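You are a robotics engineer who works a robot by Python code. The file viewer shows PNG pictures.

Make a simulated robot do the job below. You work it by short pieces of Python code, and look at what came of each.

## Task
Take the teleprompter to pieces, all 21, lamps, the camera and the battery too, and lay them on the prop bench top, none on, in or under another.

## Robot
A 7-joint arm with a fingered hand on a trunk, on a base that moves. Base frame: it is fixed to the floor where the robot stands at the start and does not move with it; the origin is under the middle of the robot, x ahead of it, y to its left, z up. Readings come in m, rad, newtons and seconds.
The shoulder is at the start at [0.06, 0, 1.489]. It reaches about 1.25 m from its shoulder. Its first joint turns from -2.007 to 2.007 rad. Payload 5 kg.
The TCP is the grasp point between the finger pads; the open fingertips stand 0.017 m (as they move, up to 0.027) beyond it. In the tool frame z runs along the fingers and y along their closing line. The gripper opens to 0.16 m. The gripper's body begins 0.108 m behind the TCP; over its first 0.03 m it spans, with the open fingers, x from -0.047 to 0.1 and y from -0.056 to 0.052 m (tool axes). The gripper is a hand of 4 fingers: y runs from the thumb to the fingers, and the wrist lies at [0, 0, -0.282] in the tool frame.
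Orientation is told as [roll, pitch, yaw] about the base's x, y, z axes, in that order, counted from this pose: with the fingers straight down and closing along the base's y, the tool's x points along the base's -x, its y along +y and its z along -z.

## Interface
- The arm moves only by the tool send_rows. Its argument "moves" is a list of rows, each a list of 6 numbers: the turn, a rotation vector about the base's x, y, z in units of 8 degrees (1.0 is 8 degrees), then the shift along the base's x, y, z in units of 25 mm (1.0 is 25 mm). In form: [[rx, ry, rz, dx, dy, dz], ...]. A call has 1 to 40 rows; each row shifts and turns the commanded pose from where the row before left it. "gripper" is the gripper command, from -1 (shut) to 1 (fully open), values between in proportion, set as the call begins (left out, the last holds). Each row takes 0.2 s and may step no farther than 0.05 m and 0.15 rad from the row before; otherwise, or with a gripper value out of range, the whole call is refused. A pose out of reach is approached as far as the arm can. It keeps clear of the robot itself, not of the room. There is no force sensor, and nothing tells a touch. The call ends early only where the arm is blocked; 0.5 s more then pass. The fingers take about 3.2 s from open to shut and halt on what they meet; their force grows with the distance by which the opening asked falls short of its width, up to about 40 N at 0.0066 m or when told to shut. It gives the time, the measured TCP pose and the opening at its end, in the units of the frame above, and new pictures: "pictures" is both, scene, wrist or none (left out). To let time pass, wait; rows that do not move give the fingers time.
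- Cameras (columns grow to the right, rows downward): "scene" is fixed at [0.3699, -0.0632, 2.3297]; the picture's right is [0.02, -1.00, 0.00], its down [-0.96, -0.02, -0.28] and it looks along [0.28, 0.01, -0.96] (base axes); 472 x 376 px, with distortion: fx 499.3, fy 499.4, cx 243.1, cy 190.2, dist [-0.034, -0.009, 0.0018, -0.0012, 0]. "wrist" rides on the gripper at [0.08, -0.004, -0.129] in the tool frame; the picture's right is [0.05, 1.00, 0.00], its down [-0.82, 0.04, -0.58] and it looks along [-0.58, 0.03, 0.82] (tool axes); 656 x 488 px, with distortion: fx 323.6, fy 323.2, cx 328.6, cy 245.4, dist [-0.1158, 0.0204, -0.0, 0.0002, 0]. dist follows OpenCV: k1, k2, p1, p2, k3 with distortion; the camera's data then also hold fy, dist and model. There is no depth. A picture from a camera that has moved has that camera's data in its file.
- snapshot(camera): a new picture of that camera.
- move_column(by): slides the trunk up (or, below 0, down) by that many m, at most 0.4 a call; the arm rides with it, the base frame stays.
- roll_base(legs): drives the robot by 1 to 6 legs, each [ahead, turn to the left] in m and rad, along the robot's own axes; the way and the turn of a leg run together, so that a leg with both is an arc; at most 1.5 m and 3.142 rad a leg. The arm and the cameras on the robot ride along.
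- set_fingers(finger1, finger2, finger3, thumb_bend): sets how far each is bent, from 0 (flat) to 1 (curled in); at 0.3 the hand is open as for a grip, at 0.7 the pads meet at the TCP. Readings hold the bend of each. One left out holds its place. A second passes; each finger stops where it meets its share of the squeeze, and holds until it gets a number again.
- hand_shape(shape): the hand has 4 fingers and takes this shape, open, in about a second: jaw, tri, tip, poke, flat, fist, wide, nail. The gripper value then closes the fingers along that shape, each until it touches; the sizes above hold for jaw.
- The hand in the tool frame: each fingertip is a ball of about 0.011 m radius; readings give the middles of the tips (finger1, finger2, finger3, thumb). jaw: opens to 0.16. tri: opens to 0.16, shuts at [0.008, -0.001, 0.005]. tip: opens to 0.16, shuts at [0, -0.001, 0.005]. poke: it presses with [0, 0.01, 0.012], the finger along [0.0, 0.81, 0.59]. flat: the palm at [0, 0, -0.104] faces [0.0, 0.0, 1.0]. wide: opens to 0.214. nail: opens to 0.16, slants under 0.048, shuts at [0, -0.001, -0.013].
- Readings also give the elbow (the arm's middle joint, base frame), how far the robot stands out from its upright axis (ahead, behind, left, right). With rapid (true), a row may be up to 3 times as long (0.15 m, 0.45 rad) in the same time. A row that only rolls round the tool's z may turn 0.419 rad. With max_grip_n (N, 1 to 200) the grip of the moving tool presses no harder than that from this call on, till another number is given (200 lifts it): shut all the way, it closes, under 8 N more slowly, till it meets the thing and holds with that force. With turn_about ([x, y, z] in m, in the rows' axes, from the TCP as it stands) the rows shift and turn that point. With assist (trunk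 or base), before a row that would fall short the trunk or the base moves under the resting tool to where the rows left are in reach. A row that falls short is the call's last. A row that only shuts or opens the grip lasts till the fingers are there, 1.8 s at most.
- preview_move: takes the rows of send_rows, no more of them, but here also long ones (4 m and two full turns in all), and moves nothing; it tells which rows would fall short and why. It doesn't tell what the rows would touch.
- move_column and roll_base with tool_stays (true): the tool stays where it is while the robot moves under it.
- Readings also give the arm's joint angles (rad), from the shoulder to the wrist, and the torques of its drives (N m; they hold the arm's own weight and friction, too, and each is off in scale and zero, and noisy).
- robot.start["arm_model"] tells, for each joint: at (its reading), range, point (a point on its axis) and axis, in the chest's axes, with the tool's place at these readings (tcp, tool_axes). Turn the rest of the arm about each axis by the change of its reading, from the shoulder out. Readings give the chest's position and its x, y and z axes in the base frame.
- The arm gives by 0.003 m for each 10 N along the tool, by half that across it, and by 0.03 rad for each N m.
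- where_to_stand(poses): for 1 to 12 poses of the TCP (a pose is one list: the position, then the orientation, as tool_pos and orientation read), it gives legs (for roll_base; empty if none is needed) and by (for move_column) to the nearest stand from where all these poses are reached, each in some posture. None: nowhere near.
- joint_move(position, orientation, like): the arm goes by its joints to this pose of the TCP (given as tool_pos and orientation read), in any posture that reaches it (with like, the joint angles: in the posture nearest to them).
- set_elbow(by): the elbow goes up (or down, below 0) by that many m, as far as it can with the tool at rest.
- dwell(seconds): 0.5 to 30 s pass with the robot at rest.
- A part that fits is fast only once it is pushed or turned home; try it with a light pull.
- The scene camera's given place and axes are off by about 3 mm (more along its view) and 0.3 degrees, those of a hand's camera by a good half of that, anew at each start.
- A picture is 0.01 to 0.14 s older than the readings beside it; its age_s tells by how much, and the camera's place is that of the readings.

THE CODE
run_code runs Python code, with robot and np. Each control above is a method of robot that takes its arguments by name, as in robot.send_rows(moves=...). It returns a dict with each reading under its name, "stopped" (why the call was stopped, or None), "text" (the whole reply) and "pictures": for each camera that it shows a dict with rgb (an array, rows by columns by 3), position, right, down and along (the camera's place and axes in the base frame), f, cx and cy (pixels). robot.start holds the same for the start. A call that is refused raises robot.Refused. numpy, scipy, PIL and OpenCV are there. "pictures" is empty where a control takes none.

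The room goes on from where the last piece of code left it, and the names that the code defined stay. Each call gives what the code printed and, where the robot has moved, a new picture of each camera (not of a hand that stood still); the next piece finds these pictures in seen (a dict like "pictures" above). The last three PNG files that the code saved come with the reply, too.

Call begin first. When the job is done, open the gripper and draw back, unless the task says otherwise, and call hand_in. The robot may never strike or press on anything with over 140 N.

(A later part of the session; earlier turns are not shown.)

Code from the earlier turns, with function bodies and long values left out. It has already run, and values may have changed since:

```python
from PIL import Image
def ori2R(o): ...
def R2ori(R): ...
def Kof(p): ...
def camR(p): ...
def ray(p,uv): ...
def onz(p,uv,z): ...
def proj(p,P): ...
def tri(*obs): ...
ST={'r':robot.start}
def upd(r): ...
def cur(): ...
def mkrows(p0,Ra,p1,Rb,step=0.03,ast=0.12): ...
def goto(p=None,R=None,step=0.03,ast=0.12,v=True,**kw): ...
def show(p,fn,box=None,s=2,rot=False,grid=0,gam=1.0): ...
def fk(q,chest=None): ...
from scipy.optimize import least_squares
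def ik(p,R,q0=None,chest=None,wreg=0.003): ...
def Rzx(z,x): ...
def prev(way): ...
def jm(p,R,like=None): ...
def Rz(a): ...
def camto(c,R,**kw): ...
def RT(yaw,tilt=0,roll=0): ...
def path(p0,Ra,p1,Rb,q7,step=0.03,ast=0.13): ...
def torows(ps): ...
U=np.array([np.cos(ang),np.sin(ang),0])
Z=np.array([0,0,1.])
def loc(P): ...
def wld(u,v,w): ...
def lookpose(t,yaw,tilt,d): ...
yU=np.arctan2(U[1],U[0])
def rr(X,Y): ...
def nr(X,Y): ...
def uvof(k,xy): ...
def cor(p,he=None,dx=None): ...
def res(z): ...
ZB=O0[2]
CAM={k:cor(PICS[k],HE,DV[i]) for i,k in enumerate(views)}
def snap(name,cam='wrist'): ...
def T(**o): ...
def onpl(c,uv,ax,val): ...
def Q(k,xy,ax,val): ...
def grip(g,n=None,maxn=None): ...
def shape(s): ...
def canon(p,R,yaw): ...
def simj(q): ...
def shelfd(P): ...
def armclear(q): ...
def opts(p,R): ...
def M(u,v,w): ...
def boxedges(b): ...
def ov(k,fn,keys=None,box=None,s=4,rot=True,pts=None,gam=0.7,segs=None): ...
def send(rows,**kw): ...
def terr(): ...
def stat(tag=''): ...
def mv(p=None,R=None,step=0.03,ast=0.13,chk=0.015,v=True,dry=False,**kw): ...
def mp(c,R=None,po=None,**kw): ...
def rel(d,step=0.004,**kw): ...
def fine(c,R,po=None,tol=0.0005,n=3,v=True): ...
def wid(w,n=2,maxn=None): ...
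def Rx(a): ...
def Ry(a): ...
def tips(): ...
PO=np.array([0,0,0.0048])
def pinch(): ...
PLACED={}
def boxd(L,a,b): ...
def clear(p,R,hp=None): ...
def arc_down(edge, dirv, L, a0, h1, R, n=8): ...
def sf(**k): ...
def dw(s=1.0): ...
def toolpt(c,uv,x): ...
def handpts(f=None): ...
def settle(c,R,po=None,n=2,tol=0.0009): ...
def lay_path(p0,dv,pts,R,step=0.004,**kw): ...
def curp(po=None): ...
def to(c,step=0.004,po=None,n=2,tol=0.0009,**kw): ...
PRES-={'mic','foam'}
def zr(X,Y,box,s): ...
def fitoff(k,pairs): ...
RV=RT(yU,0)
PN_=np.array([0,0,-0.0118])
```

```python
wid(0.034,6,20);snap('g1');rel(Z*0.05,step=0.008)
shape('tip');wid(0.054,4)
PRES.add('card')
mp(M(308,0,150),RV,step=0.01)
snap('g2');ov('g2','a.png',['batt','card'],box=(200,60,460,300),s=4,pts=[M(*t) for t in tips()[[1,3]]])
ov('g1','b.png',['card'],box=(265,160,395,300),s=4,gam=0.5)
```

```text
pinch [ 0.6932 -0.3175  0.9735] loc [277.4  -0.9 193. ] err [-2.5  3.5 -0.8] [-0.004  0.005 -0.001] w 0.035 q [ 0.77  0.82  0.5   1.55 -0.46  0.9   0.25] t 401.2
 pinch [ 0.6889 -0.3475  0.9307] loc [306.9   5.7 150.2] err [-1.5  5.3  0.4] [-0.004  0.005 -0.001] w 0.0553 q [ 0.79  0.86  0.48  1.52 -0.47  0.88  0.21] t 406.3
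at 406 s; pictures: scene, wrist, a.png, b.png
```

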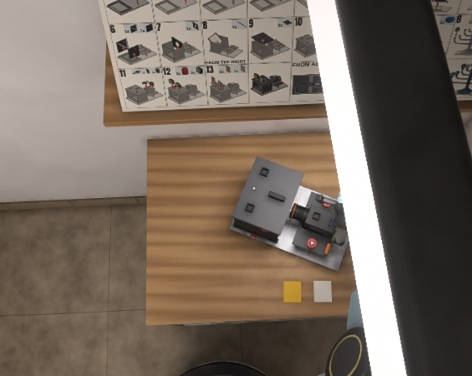

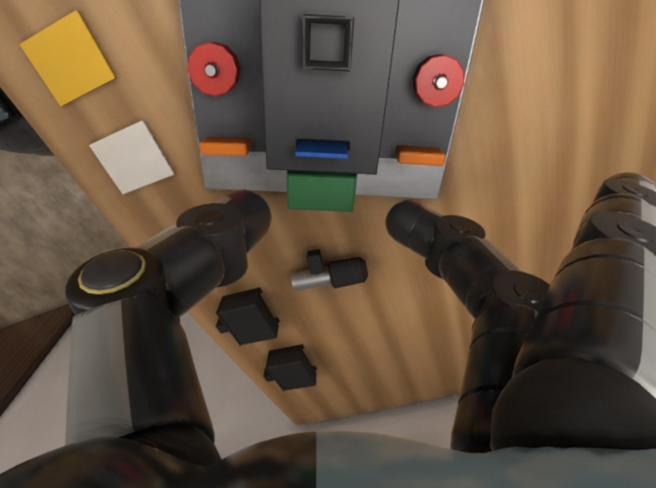

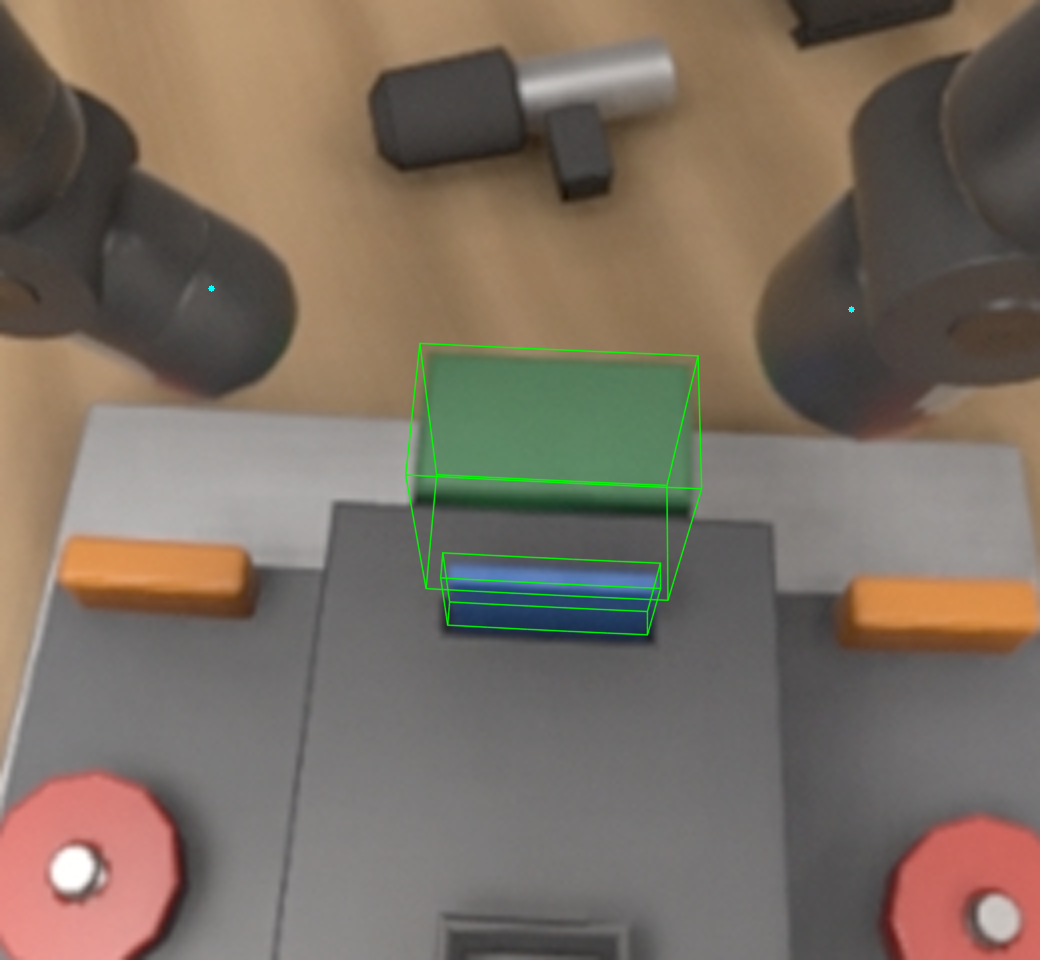

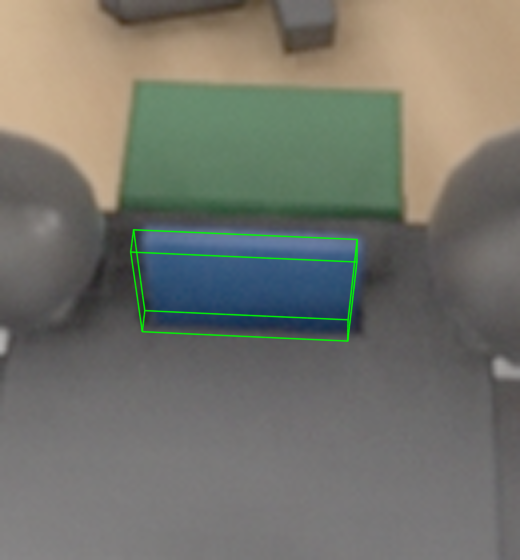

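```python
def anchor():
    ST['cmd']=(cur()[0],ST['cmd'][1])
anchor()
PRES.discard('batt')
to(M(309,0,130),step=0.008,n=1);to(M(308.5,0,108),step=0.005);print(tips())
r=grip(-1,10,15);stat('closed');print(tips())
snap('g2')
r=rel(Z*0.008,step=0.002);snap('g3')
r=rel(Z*0.025,step=0.004);snap('g4');print(ST['r']['fingertips'])
Image.fromarray(np.hstack([ov(k,None,['batt'],box=(250,130,410,290),s=2.5) for k in('g2','g3','g4')])).save('a.png')
```

```text
to pinch [ 0.6819 -0.3471  0.9098] loc [309.   -1.  129.3] err [-0.7 -2.1 -0.9] [-0.004  0.005 -0.001] w 0.0553 q [ 0.79  0.87  0.47  1.54 -0.48  0.84  0.22] t 407.5
to pinch [ 0.6827 -0.3488  0.8891] loc [310.3   0.4 108.6] err [ 1.2 -3.2 -1.6] [-0.004  0.005 -0.001] w 0.0553 q [ 0.78  0.91  0.46  1.54 -0.5   0.82  0.23] t 410.0
[[279.4 123.8 127. ]
 [310.6  37.5 107.3]
 [339.8 125.7 127.4]
 [310.  -39.5 109.9]]
closed pinch [ 0.682  -0.3474  0.8896] loc [309.2  -0.8 109.1] err [ 0.4 -4.2 -1.3] [-0.004  0.005 -0.001] w 0.0353 q [ 0.78  0.91  0.46  1.54 -0.5   0.82  0.23] t 413.0
[[280.1  94.2 109.6]
 [309.3  25.  107.6]
 [339.7  93.5 108.8]
 [309.1 -29.4 110.7]]
 pinch [ 0.6827 -0.347   0.893 ] loc [308.6  -0.3 112.5] err [-0.1 -3.3 -6. ] [-0.006  0.003  0.   ] w 0.0345 q [ 0.78  0.9   0.47  1.53 -0.49  0.83  0.22] t 414.3
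 pinch [ 0.6837 -0.348   0.9235] loc [309.2   1.  143. ] err [ 0.5 -2.  -0.5] [-0.004  0.004  0.001] w 0.0345 q [ 0.79  0.86  0.48  1.53 -0.47  0.87  0.21] t 416.1
[[0.0296, 0.0951, 0.0049], [-0.0002, 0.0261, 0.0062], [-0.0305, 0.0946, 0.0046], [0.0003, -0.0292, 0.0032]]
at 416 s; pictures: scene, wrist, a.png
```

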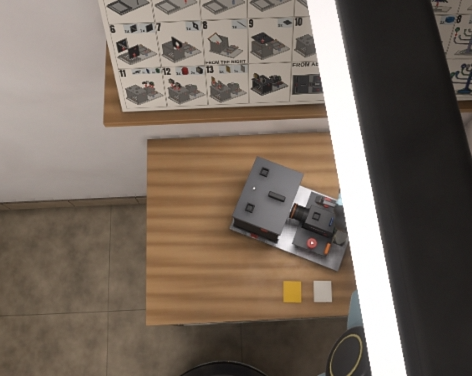

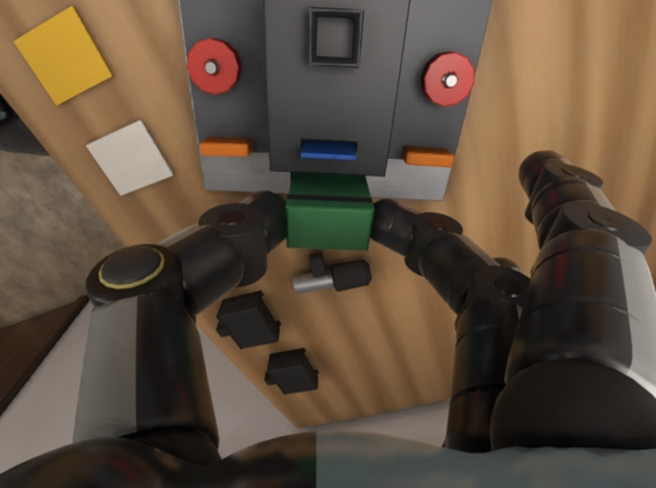

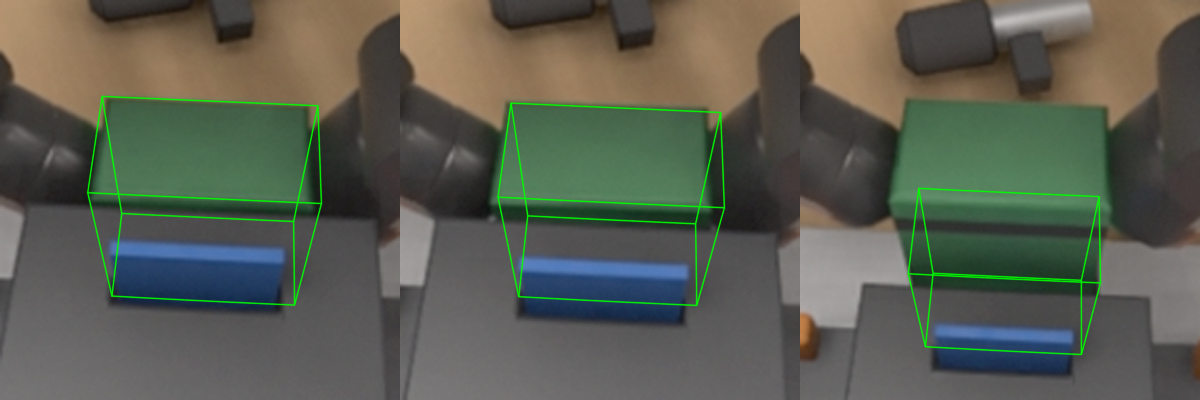

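```python
rel(Z*0.03,step=0.01)
mp([0.775,-0.505,0.92],RV,step=0.02)
mp([0.775,-0.505,ZB+0.055],RV,step=0.015)
g=snap('g1');show(g,'a.png',box=(260,140,400,270),s=7,grid=10,gam=0.6)
```

```text
pinch [ 0.6845 -0.348   0.9539] loc [308.9   1.7 173.4] err [ 0.2 -1.3 -0.1] [-0.004  0.004  0.001] w 0.0345 q [ 0.81  0.83  0.5   1.53 -0.46  0.91  0.2 ] t 417.2
 pinch [ 0.7749 -0.5032  0.9182] loc [422.1 141.1 137.7] err [-1.6 -0.6 -1.9] [-0.006  0.006  0.001] w 0.0344 q [ 0.77  1.18  0.47  0.85 -0.46  1.2  -0.04] t 419.7
 pinch [ 0.7737 -0.5049  0.8335] loc [424.2 140.6  53. ] err [ 0.4 -1.1 -2.1] [-0.006  0.004  0.001] w 0.0344 q [ 0.76  1.28  0.46  0.83 -0.49  1.11 -0.03] t 421.3
at 421 s; pictures: scene, wrist, a.png
```

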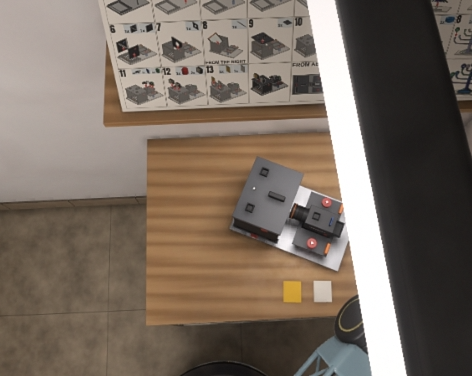

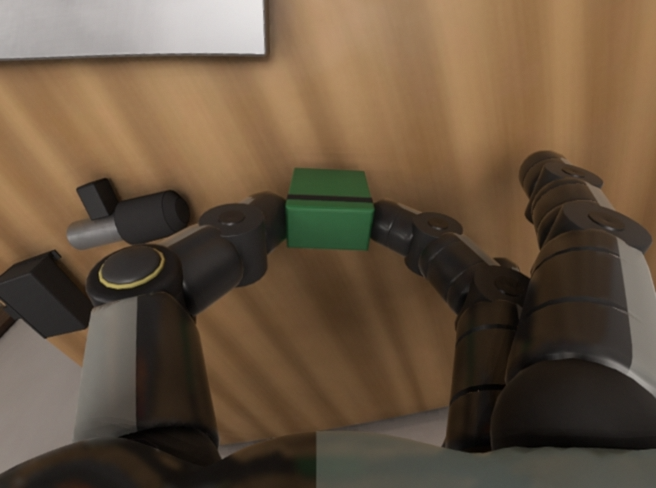

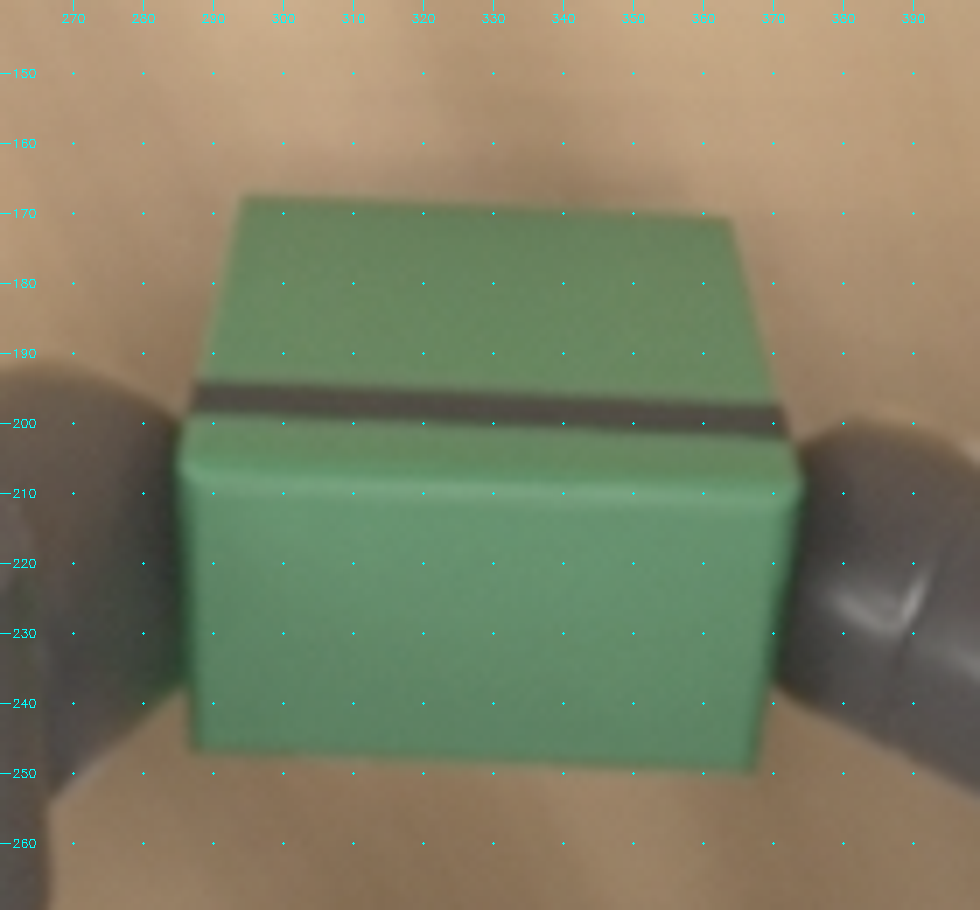

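```python
def edge_by_width(c,a,b,wd):
    o,d1=ray(c,a);_,d2=ray(c,b);yax=c['tR'][:,1]
    s=least_squares(lambda t:(d2*t[1]-d1*t[0])-yax*wd,[0.15,0.15]).x
    m=o+(d1*s[0]+d2*s[1])/2;return (m-c['tp'])@c['tR']
print(edge_by_width(g,(285,206.5),(374.2,209.5),0.0385),edge_by_width(g,(294.3,167.5),(364,170.8),0.0385),edge_by_width(g,(286.7,247),(367.6,250),0.0385))
print(toolpt(g,(329,169.2),0.0128))
hb=toolpt(g,(329,169.2),0.0128)[2]-PO[2];print(hb)
to([0.775,-0.505,ZB+min(hb,0.037)-0.001],step=0.003,n=1)
snap('g5');wid(0.052,4);snap('g6');rel(Z*0.07,step=0.012);snap('g7')
Image.fromarray(np.hstack([CAM[k]['rgb'][100:300,230:430] for k in('g5','g6','g7')])).resize((1200,400)).save('a.png')
PLACED['batt']=(0.752,0.80,-0.527,-0.482,0.047)
```

```text
[ 0.0119  0.0005 -0.0054] [0.011  0.0004 0.0407] [-0.011   0.0005 -0.0037]
[0.0128 0.0002 0.036 ]
0.031158496082328235
to pinch [ 0.7752 -0.5045  0.8146] loc [423.3 141.9  34.1] err [-0.  -0.4  3.3] [-0.001  0.002 -0.002] w 0.0351 q [ 0.76  1.31  0.45  0.83 -0.49  1.09 -0.03] t 423.6
 pinch [ 0.772  -0.5043  0.877 ] loc [424.2 138.9  96.5] err [ 0.5 -4.3 -3.8] [-0.003  0.003  0.   ] w 0.0532 q [ 0.77  1.22  0.47  0.86 -0.48  1.15 -0.03] t 427.7
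at 428 s; pictures: scene, wrist, a.png
```

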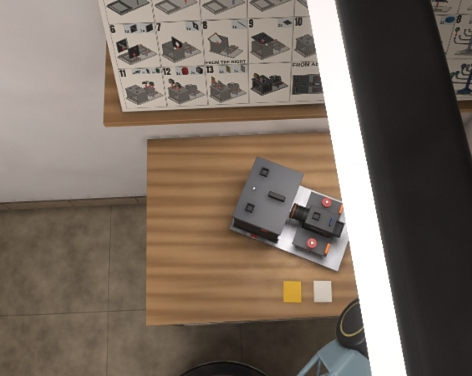

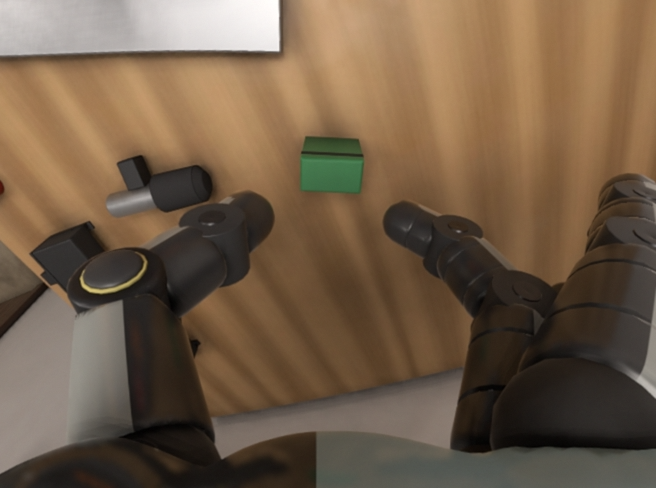

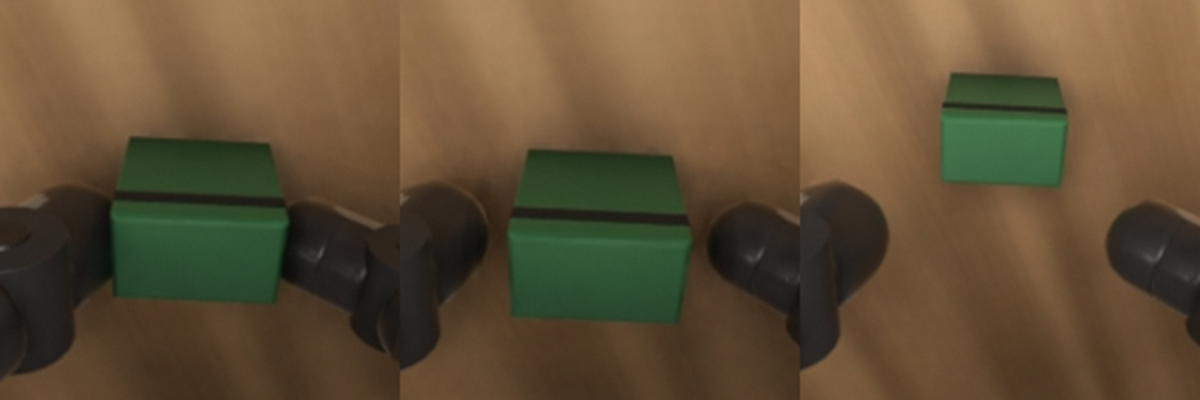

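```python
mv([0.66,-0.33,1.05],RV)
snap('r0')
r=upd(robot.roll_base(legs=[[0,-0.85],[0.11,0],[0,0.45]],tool_stays=True));print(r['text'])
ST['cmd']=cur()
snap('r1')
Image.fromarray(np.vstack([ov(k,None,['cam','plate','roof','base'],box=(100,0,560,260),s=2.2) for k in('r0','r1')])).save('a.png')
```

```text
pinch [ 0.6569 -0.3313  1.0429] loc [303.  -29.9 262.4] err [ 2.  -2.9 -2.4] [ 0.001  0.002 -0.001] w 0.0532 q [ 0.85  0.68  0.55  1.59 -0.4   0.99  0.18] t 430.0
clock: 443.8
tool_pos: [0.6581, -0.3294, 1.0482]
orientation: [-0.006, 0.004, -1.931]
gripper_width: 0.0532
shape: tip
bend: [0.02, 0.57, 0.01, 0.57]
fingertips: [[0.03, 0.1242, -0.0157], [-0.0002, 0.0361, 0.0059], [-0.0304, 0.1255, -0.0154], [-0.0003, -0.038, 0.0034]]
joint angles: [0.515, 0.536, 0.691, 1.894, -0.433, 0.871, 0.358]
joint torques: [3.07, -30.16, 0.45, -18.83, 0.11, 0.38, -0.27]
elbow: [0.2815, -0.3129, 1.5968]
trunk travel left (down, up): [-0.54, 0.45]
robot x, y, heading: [0.034, -0.0799, -0.397]
stands out: [0.815, 0.31, 0.35, 0.35]
chest position: [0.0305, -0.0835, 1.1847]
chest axes: [[0.9222, -0.3867, -0.0002], [0.3867, 0.9222, 0.0], [0.0002, -0.0001, 1.0]]
at 444 s; pictures: scene, wrist, a.png
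```

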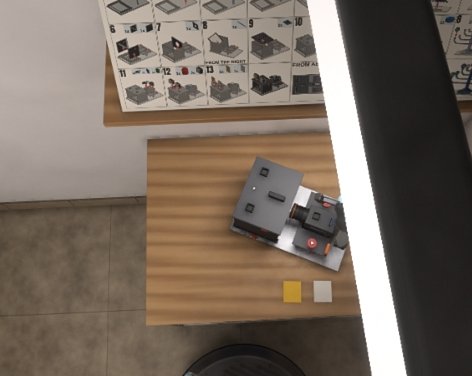

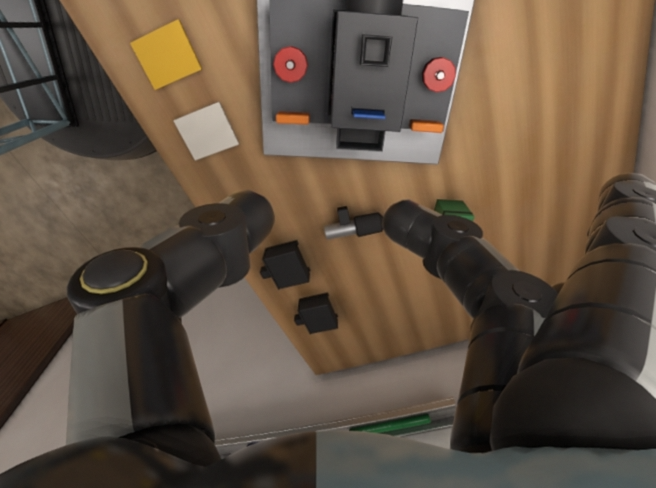

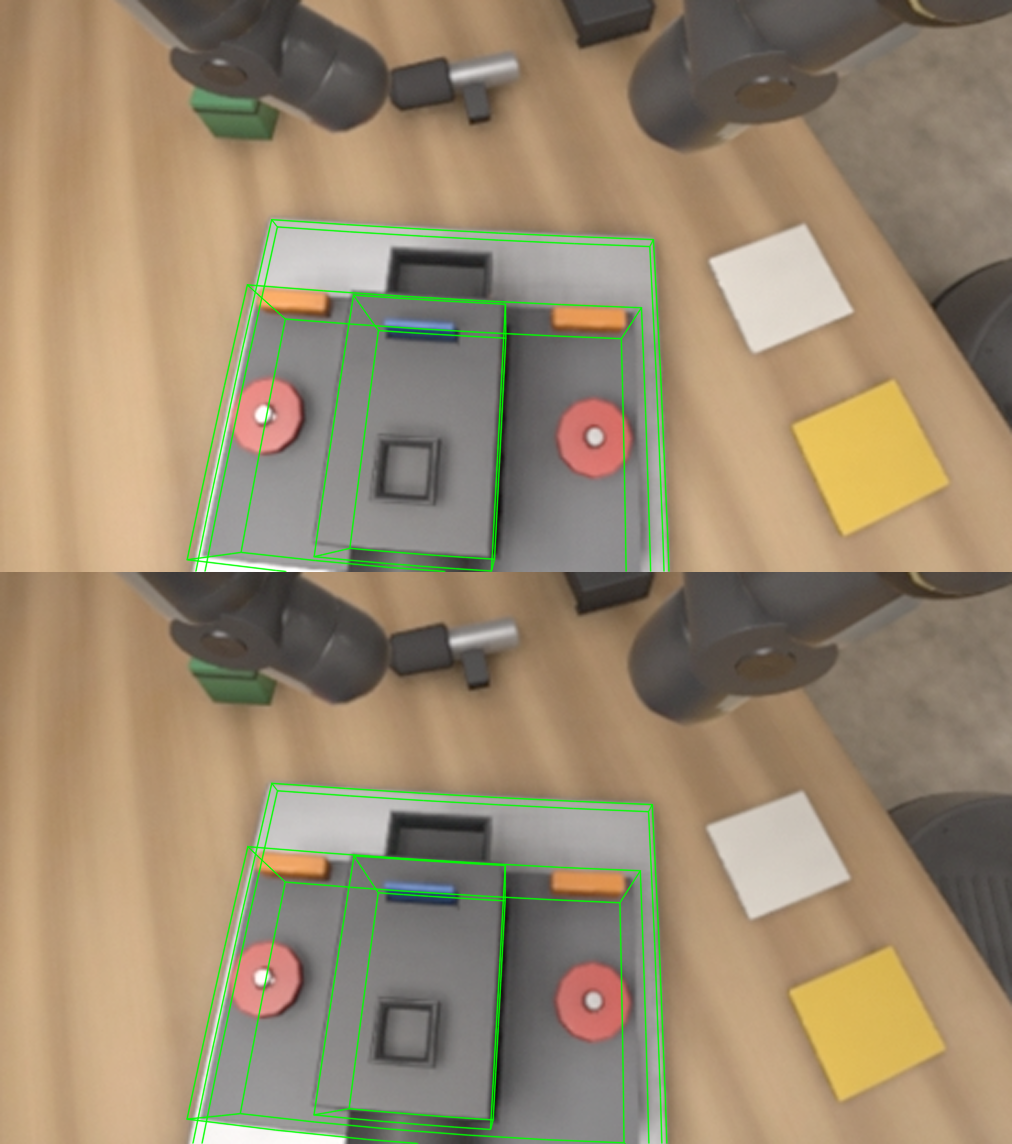

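```python
shape('jaw');wid(0.078,3)
mp(M(200,0,215),RT(yU,-0.35))
snap('g1');ov('g1','a.png',['roof','cam'],box=(200,60,460,300),s=4,gam=0.5)
print(loc(CAM['g1']['position']))
```

```text
pinch [ 0.7207 -0.2451  0.9948] loc [199.8  -0.8 214.3] err [ 0.2 -0.6 -1. ] [0.003 0.    0.001] w 0.0781 q [ 0.58  0.74  0.84  1.85 -0.27  0.73  0.26] t 448.5
[ 0.1694 -0.0036  0.3645]
at 448 s; pictures: scene, wrist, a.png
```

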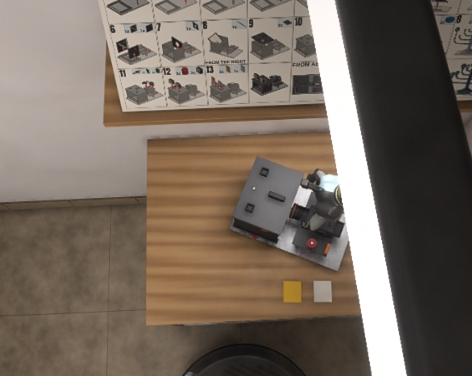

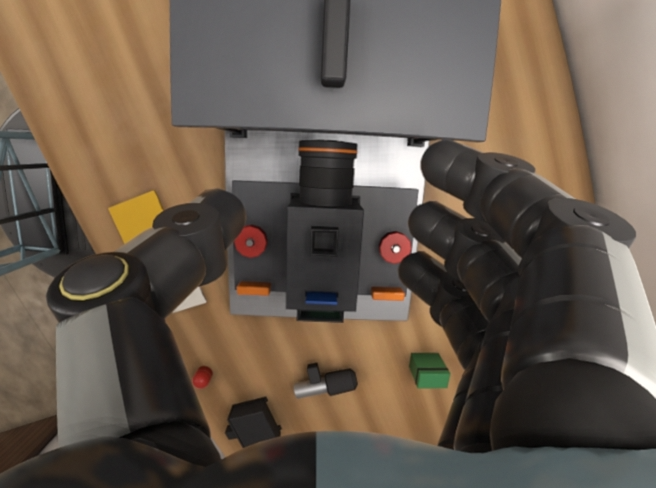

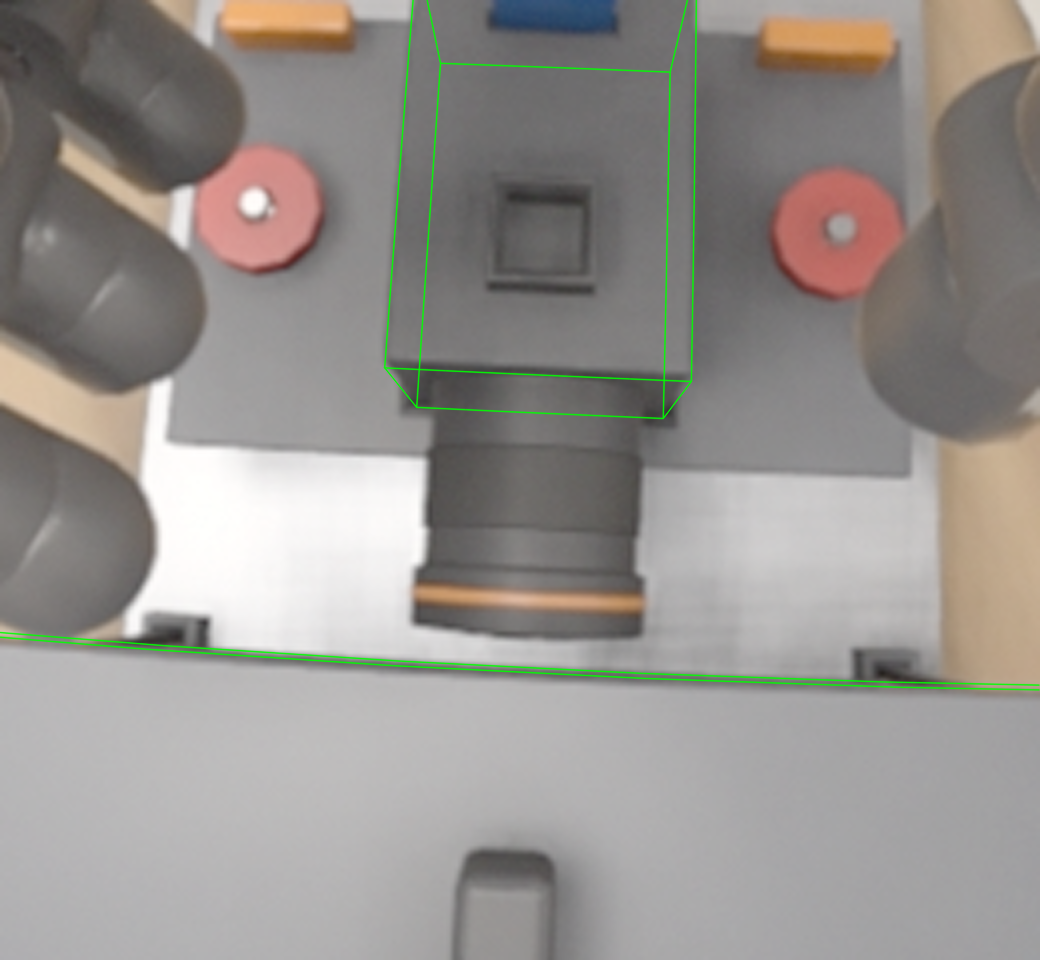

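```python
PRES-={'cam','lens','shoe','card'}
mp(M(245,0,160),RV,step=0.015)
to(M(245,0,125),step=0.008,n=1);to(M(245,0,104),step=0.005);print(tips())
r=grip(-1,10,30);stat('closed');print(tips());tq0=np.array(r['joint torques'])
snap('g2')
r=rel(Z*0.008,step=0.002);snap('g3');print(np.array(r['joint torques'])-tq0)
r=rel(Z*0.010,step=0.002);snap('g4');print(np.array(r['joint torques'])-tq0)
Image.fromarray(np.hstack([ov(k,None,['cam'],box=(200,40,460,340),s=1.6,gam=0.55) for k in('g2','g3','g4')])).save('a.png')
```

```text
pinch [ 0.7051 -0.2864  0.9379] loc [244.   -0.7 157.4] err [-0.5 -0.6 -2.7] [ 0.002 -0.    -0.001] w 0.0781 q [ 0.3   0.7   0.54  1.85 -0.52  0.73  0.5 ] t 449.9
to pinch [ 0.7038 -0.2884  0.9058] loc [246.4  -1.2 125.3] err [ 0.1 -1.5 -0.6] [0.002 0.    0.001] w 0.0781 q [ 0.27  0.74  0.5   1.86 -0.55  0.68  0.52] t 451.8
to pinch [ 0.7054 -0.2876  0.885 ] loc [245.1   0.  104.5] err [-0.4  0.4  0.2] [ 0.004 -0.002  0.001] w 0.0781 q [ 0.25  0.77  0.48  1.86 -0.56  0.64  0.53] t 454.1
[[215.6  49.4 103.1]
 [245.   48.6 104.1]
 [275.3  48.9 102.6]
 [245.2 -51.3 105. ]]
closed pinch [ 0.706  -0.2882  0.8845] loc [245.4   0.8 104. ] err [-0.5 -0.3 -0.1] [ 0.004 -0.002  0.001] w 0.0532 q [ 0.25  0.77  0.48  1.86 -0.56  0.64  0.53] t 458.0
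[[216.2  36.7 102.8]
 [245.3  37.3 102.9]
 [275.4  36.9 102.8]
 [245.5 -38.6 105. ]]
 pinch [ 0.7047 -0.2874  0.8935] loc [245.1  -0.7 113. ] err [-0.8 -1.8  0.9] [ 0.004 -0.002  0.001] w 0.0528 q [ 0.26  0.76  0.5   1.86 -0.57  0.66  0.54] t 459.4
[-0.76  3.45 -0.96  1.71  0.    0.    0.14]
 pinch [ 0.7048 -0.2877  0.903 ] loc [245.4  -0.5 122.5] err [-0.5 -1.6  0.4] [ 0.004 -0.002  0.001] w 0.0528 q [ 0.27  0.74  0.51  1.86 -0.56  0.68  0.53] t 461.0
[-1.82  1.67  0.49  0.75  0.17 -0.15 -0.13]
at 461 s; pictures: scene, wrist, a.png
```

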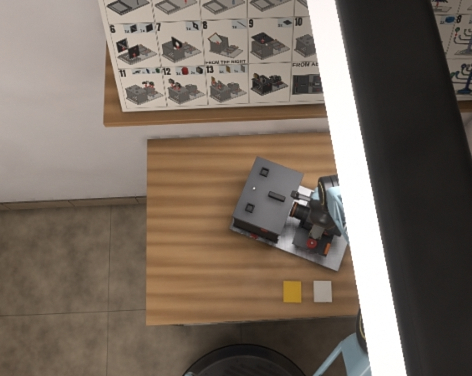

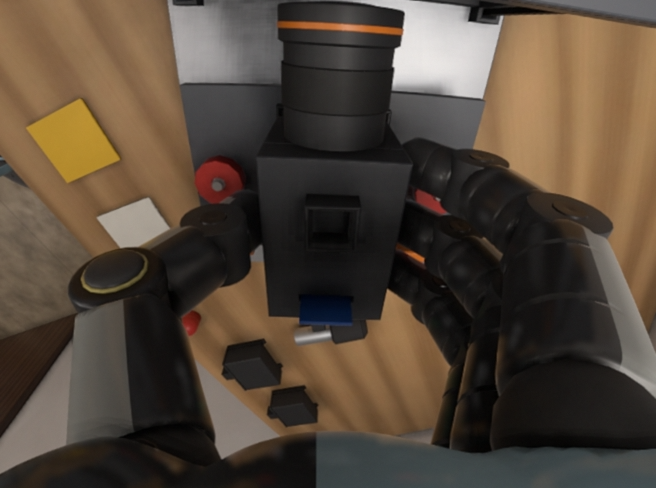

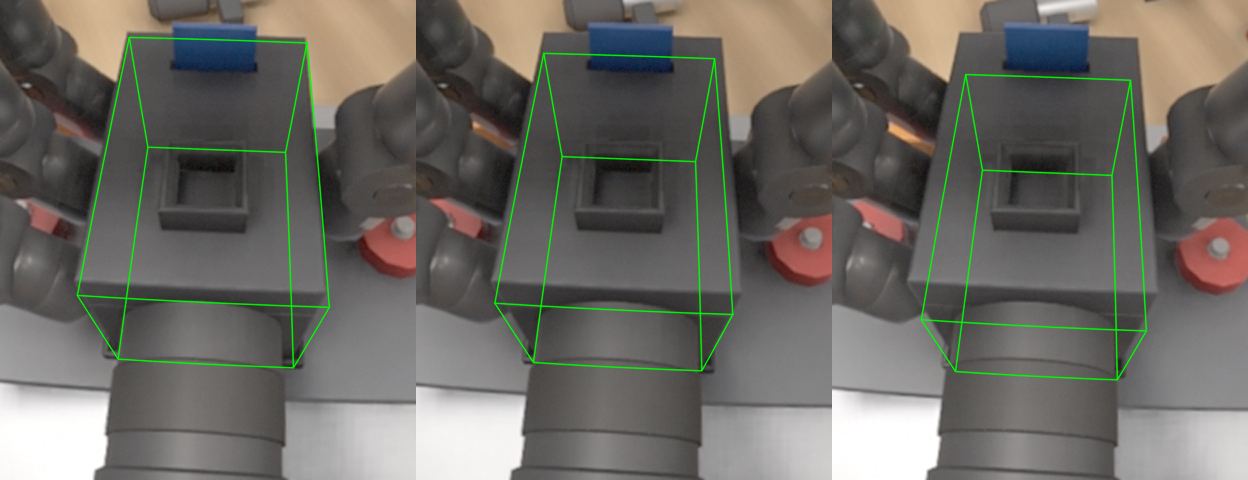

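```python
rel(U*0.015+Z*0.01,step=0.005);rel(Z*0.04,step=0.01)
mp(M(270,60,172),step=0.02,chk=0.005)
R=RT(-np.pi/2,0)
mp([0.925,-0.335,ZB+0.16],R,step=0.02,chk=0.005);print(armclear(ST['r']['joint angles']))
mp([0.925,-0.335,ZB+0.062],R,step=0.015,chk=0.005)
snap('g1');show('g1','a.png',rot=True,s=1.5,gam=0.6)
```

```text
pinch [ 0.7003 -0.3021  0.9121] loc [260.4   0.3 131.6] err [-0.4 -0.7 -0.5] [ 0.004 -0.002  0.001] w 0.0528 q [ 0.3   0.73  0.52  1.86 -0.55  0.69  0.5 ] t 462.7
 pinch [ 0.6983 -0.3013  0.9513] loc [260.4  -1.8 170.8] err [-0.5 -2.9 -1.3] [ 0.004 -0.002  0.001] w 0.0528 q [ 0.32  0.67  0.55  1.86 -0.5   0.74  0.47] t 464.2
 pinch [ 0.7539 -0.3302  0.9511] loc [267.8  60.4 170.6] err [-2.2 -0.9 -1.2] [ 0.    -0.002  0.001] w 0.0528 q [ 0.31  0.77  0.55  1.68 -0.51  0.84  0.42] t 465.5
 pinch [ 0.9262 -0.3349  0.9393] loc [211.2 223.2 158.8] err [-0.1 -0.1 -1.1] [ 0.001  0.    -0.002] w 0.0528 q [ 0.15  1.08  0.59  1.08 -0.58  1.14  0.03] t 467.7
0.035
 pinch [ 0.9253 -0.3347  0.8438] loc [211.3 222.3  63.3] err [ 0.1 -1.   1.4] [ 0.003  0.001 -0.002] w 0.0528 q [ 0.13  1.19  0.56  1.08 -0.62  1.03  0.05] t 469.5
at 469 s; pictures: scene, wrist, a.png
```

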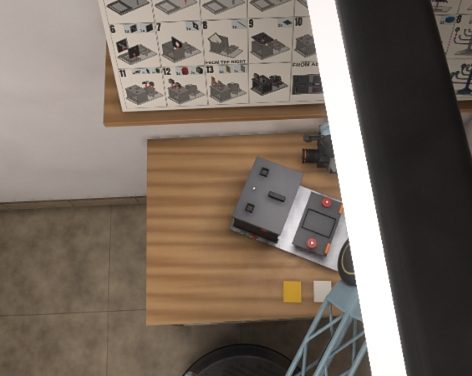

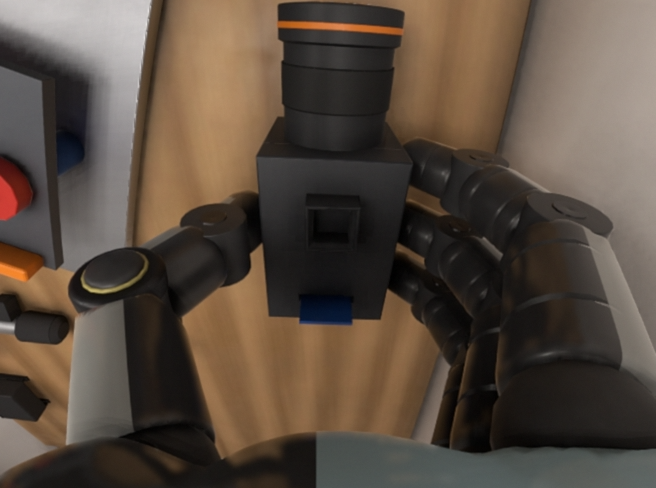

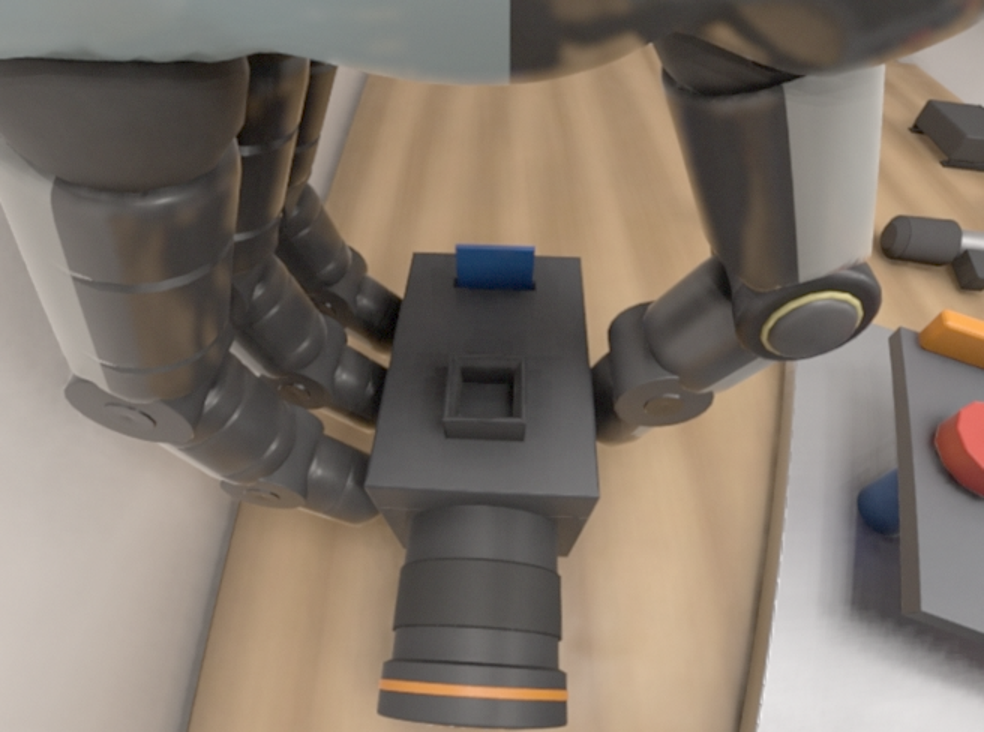

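```python
to([0.925,-0.335,ZB+0.0435],step=0.003,n=1)
snap('g5');wid(0.076,5);snap('g6');rel(Z*0.085,step=0.012)
PLACED['camera']=(0.895,0.955,-0.41,-0.245,0.062)
shape('tip');wid(0.018,5)
RK=RT(0,0.3)@Rx(-0.08)
mp([0.925,-0.3676,ZB+0.11],RK,step=0.015,chk=0.005)
snap('g1');show('g1','a.png',box=(230,110,430,270),s=5,grid=10,gam=0.6);print(ST['r']['fingertips'])
```

```text
to pinch [ 0.9258 -0.3351  0.8237] loc [211.6 222.9  43.2] err [-0.2 -2.4  1.3] [ 0.004  0.003 -0.002] w 0.0528 q [ 0.13  1.21  0.56  1.07 -0.62  1.01  0.05] t 471.6
 pinch [ 0.9232 -0.3337  0.9081] loc [211.2 220.  127.6] err [-1.  -3.4  0.8] [ 0.005  0.002 -0.004] w 0.0758 q [ 0.15  1.11  0.59  1.08 -0.6   1.09  0.04] t 475.8
Traceback (most recent call last):
  File "code80", line 7, in <module>
    mp([0.925,-0.3676,ZB+0.11],RK,step=0.015,chk=0.005)
    ~~^^^^^^^^^^^^^^^^^^^^^^^^^^^^^^^^^^^^^^^^^^^^^^^^^
  File "code33", line 38, in mp
    return mv(np.array(c)-R@(PO if po is None else po),R,**kw)
  File "code33", line 25, in mv
    elif chk is not None and min(m.values())<chk: raise Exception('clearance %s'%m)
                                                  ^^^^^^^^^^^^^^^^^^^^^^^^^^^^^^^^^
Exception: clearance {'tp': 0.053, 'placed': 0.034, 'shelf': 0.133, 'wall': -0.024, 'rwall': 0.302, 'bench': 0.096}
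at 481 s; pictures: scene, wrist
```

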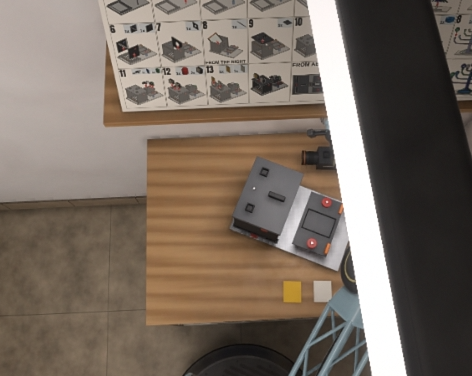

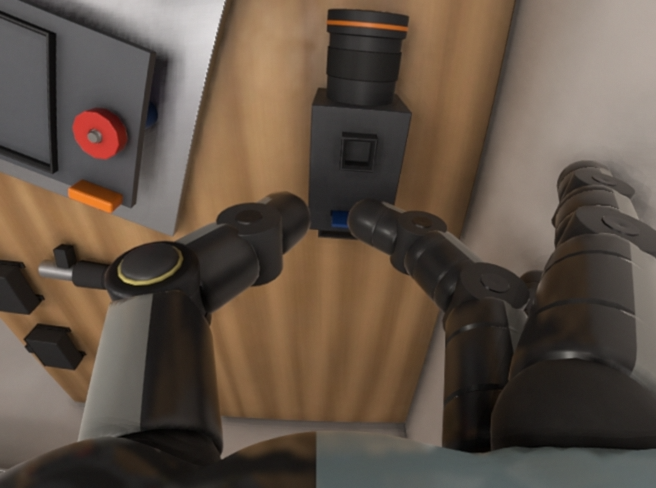

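```python
stat();print(ST['r']['fingertips'],ST['r']['joint torques'])
send(torows(path(*ST['cmd'],ST['cmd'][0]+[-0.05,0,0.01],ST['cmd'][1],0,0.01)[0]));stat();print(ST['r']['fingertips'],ST['r']['joint torques'])
Image.fromarray(np.hstack([CAM[k]['rgb'][0:340,200:460] for k in('g5','g6')])).resize((1040,680)).save('a.png')
```

```text
pinch [ 0.9108 -0.3358  0.9046] loc [217.5 209.2 124.1] err [  5.5 -15.2  -2.6] [-0.028 -0.013  0.012] w 0.0181 q [ 0.15  1.12  0.58  1.09 -0.6   1.13  0.03] t 481.0
[[0.0297, 0.1106, -0.0036], [0.0, 0.0188, 0.0061], [-0.0298, 0.1143, -0.0054], [0.0005, -0.0206, 0.0041]] [-7.41, -62.94, 14.7, -38.61, -0.12, -13.51, 0.37]
 pinch [ 0.8773 -0.3343  0.9168] loc [227.9 177.3 136.3] err [-1.7 -0.5 -0.4] [ 0.    -0.001  0.001] w 0.0181 q [ 0.21  1.02  0.58  1.28 -0.59  1.02  0.07] t 482.7
[[0.0301, 0.1325, -0.0235], [0.0, 0.0188, 0.0061], [-0.0302, 0.1253, -0.016], [0.0005, -0.0206, 0.0041]] [4.84, -45.16, 2.79, -16.7, 0.08, 0.01, -0.24]
at 483 s; pictures: scene, wrist, a.png
```

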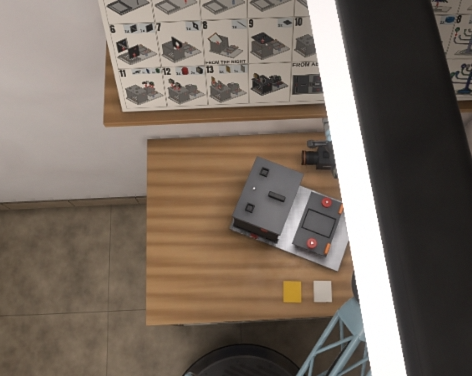

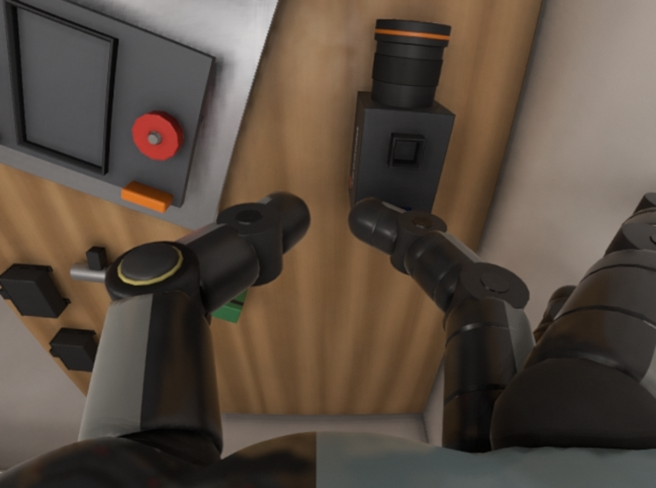

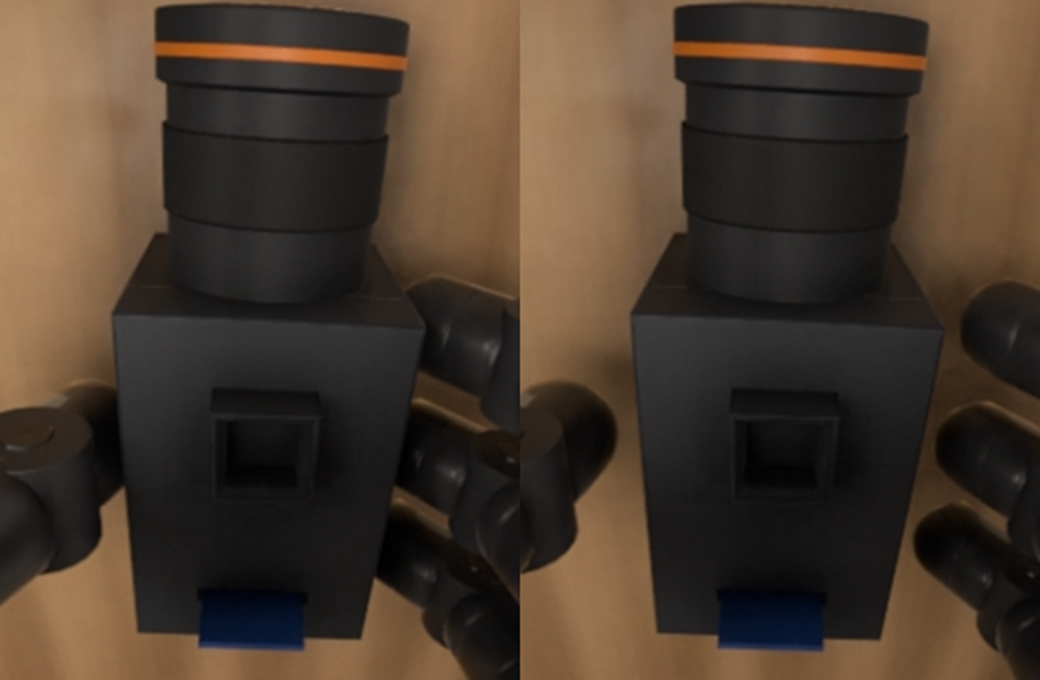

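```python
SHP={'tip':[[.03,.125,-.015],[0,.091,.006],[-.03,.125,-.015],[0,-.093,.004]],'jaw':[[.03,.091,.006],[0,.091,.006],[-.03,.091,.006],[0,-.093,.004]],'wide':[[.03,.118,-.012],[0,.118,-.012],[-.03,.118,-.012],[0,-.12,-.012]]}
SHP['nail']=SHP['tri']=SHP['tip']
def shape(s):
    c=clear(*cur(),handpts(SHP[s]))
    assert min(c.values())>0.012,c
    return upd(robot.hand_shape(shape=s))
wid(0.018,2)
mp([0.87,-0.36,ZB+0.135],RK,step=0.015,chk=0.005)
mp([0.925,-0.3676,ZB+0.105],RK,step=0.015,chk=0.005)
snap('g1');show('g1','a.png',box=(230,110,430,270),s=5,grid=10,gam=0.6);print(ST['r']['fingertips'])
```

```text
Traceback (most recent call last):
  File "code82", line 9, in <module>
    mp([0.87,-0.36,ZB+0.135],RK,step=0.015,chk=0.005)
    ~~^^^^^^^^^^^^^^^^^^^^^^^^^^^^^^^^^^^^^^^^^^^^^^^
  File "code33", line 38, in mp
    return mv(np.array(c)-R@(PO if po is None else po),R,**kw)
  File "code33", line 25, in mv
    elif chk is not None and min(m.values())<chk: raise Exception('clearance %s'%m)
                                                  ^^^^^^^^^^^^^^^^^^^^^^^^^^^^^^^^^
Exception: clearance {'tp': -0.007, 'placed': 0.063, 'shelf': 0.122, 'wall': 0.016, 'rwall': 0.31, 'bench': 0.12}
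at 483 s; pictures: scene, wrist
```

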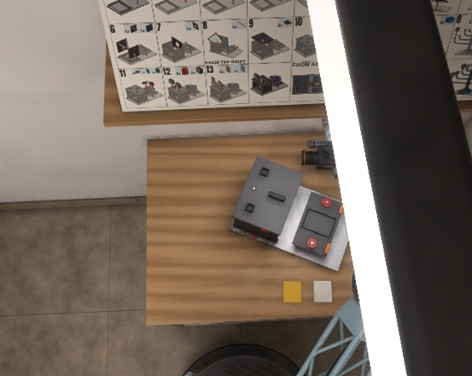

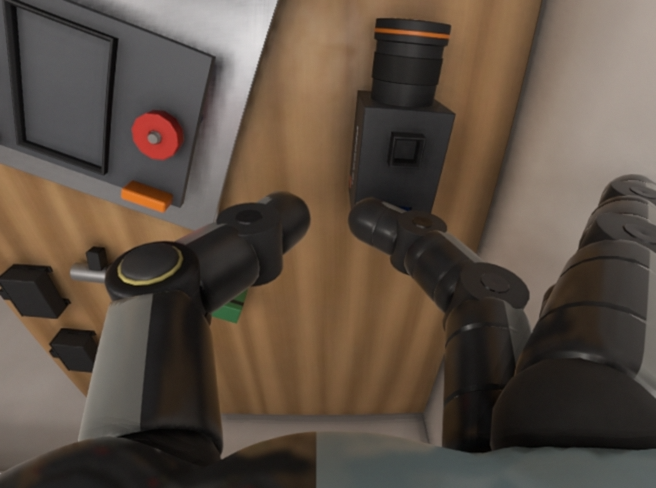

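```python
mp([0.875,-0.39,ZB+0.135],RT(-0.8,0.1),step=0.015,chk=0.008)
mp([0.91,-0.38,ZB+0.125],RK,step=0.015,chk=0.008)
mp([0.925,-0.3676,ZB+0.105],RK,step=0.015,chk=0.005)
snap('g1');show('g1','a.png',box=(230,110,430,270),s=5,grid=10,gam=0.6);print(ST['r']['fingertips'])
```

```text
pinch [ 0.8751 -0.3865  0.9166] loc [277.6 193.7 136.1] err [-2.7 -1.1  1.4] [-0.001  0.002  0.002] w 0.0181 q [ 0.33  1.05  0.71  1.32 -0.81  0.98 -0.62] t 485.1
 pinch [ 0.9077 -0.3769  0.9067] loc [257.1 220.8 126.2] err [-1.7 -2.9  1.5] [-0.001 -0.005 -0.001] w 0.0181 q [ 0.5   1.14  0.94  1.38 -0.94  0.8  -1.4 ] t 486.9
 pinch [ 0.9226 -0.366   0.8861] loc [241.6 230.9 105.6] err [-0.2 -2.4  0.9] [-0.005 -0.005 -0.004] w 0.0181 q [ 0.46  1.18  0.92  1.34 -0.95  0.78 -1.39] t 487.6
[[0.0292, 0.1251, -0.0152], [0.0, 0.0188, 0.0061], [-0.0306, 0.1252, -0.0147], [0.0005, -0.0206, 0.0041]]
at 488 s; pictures: scene, wrist, a.png
```

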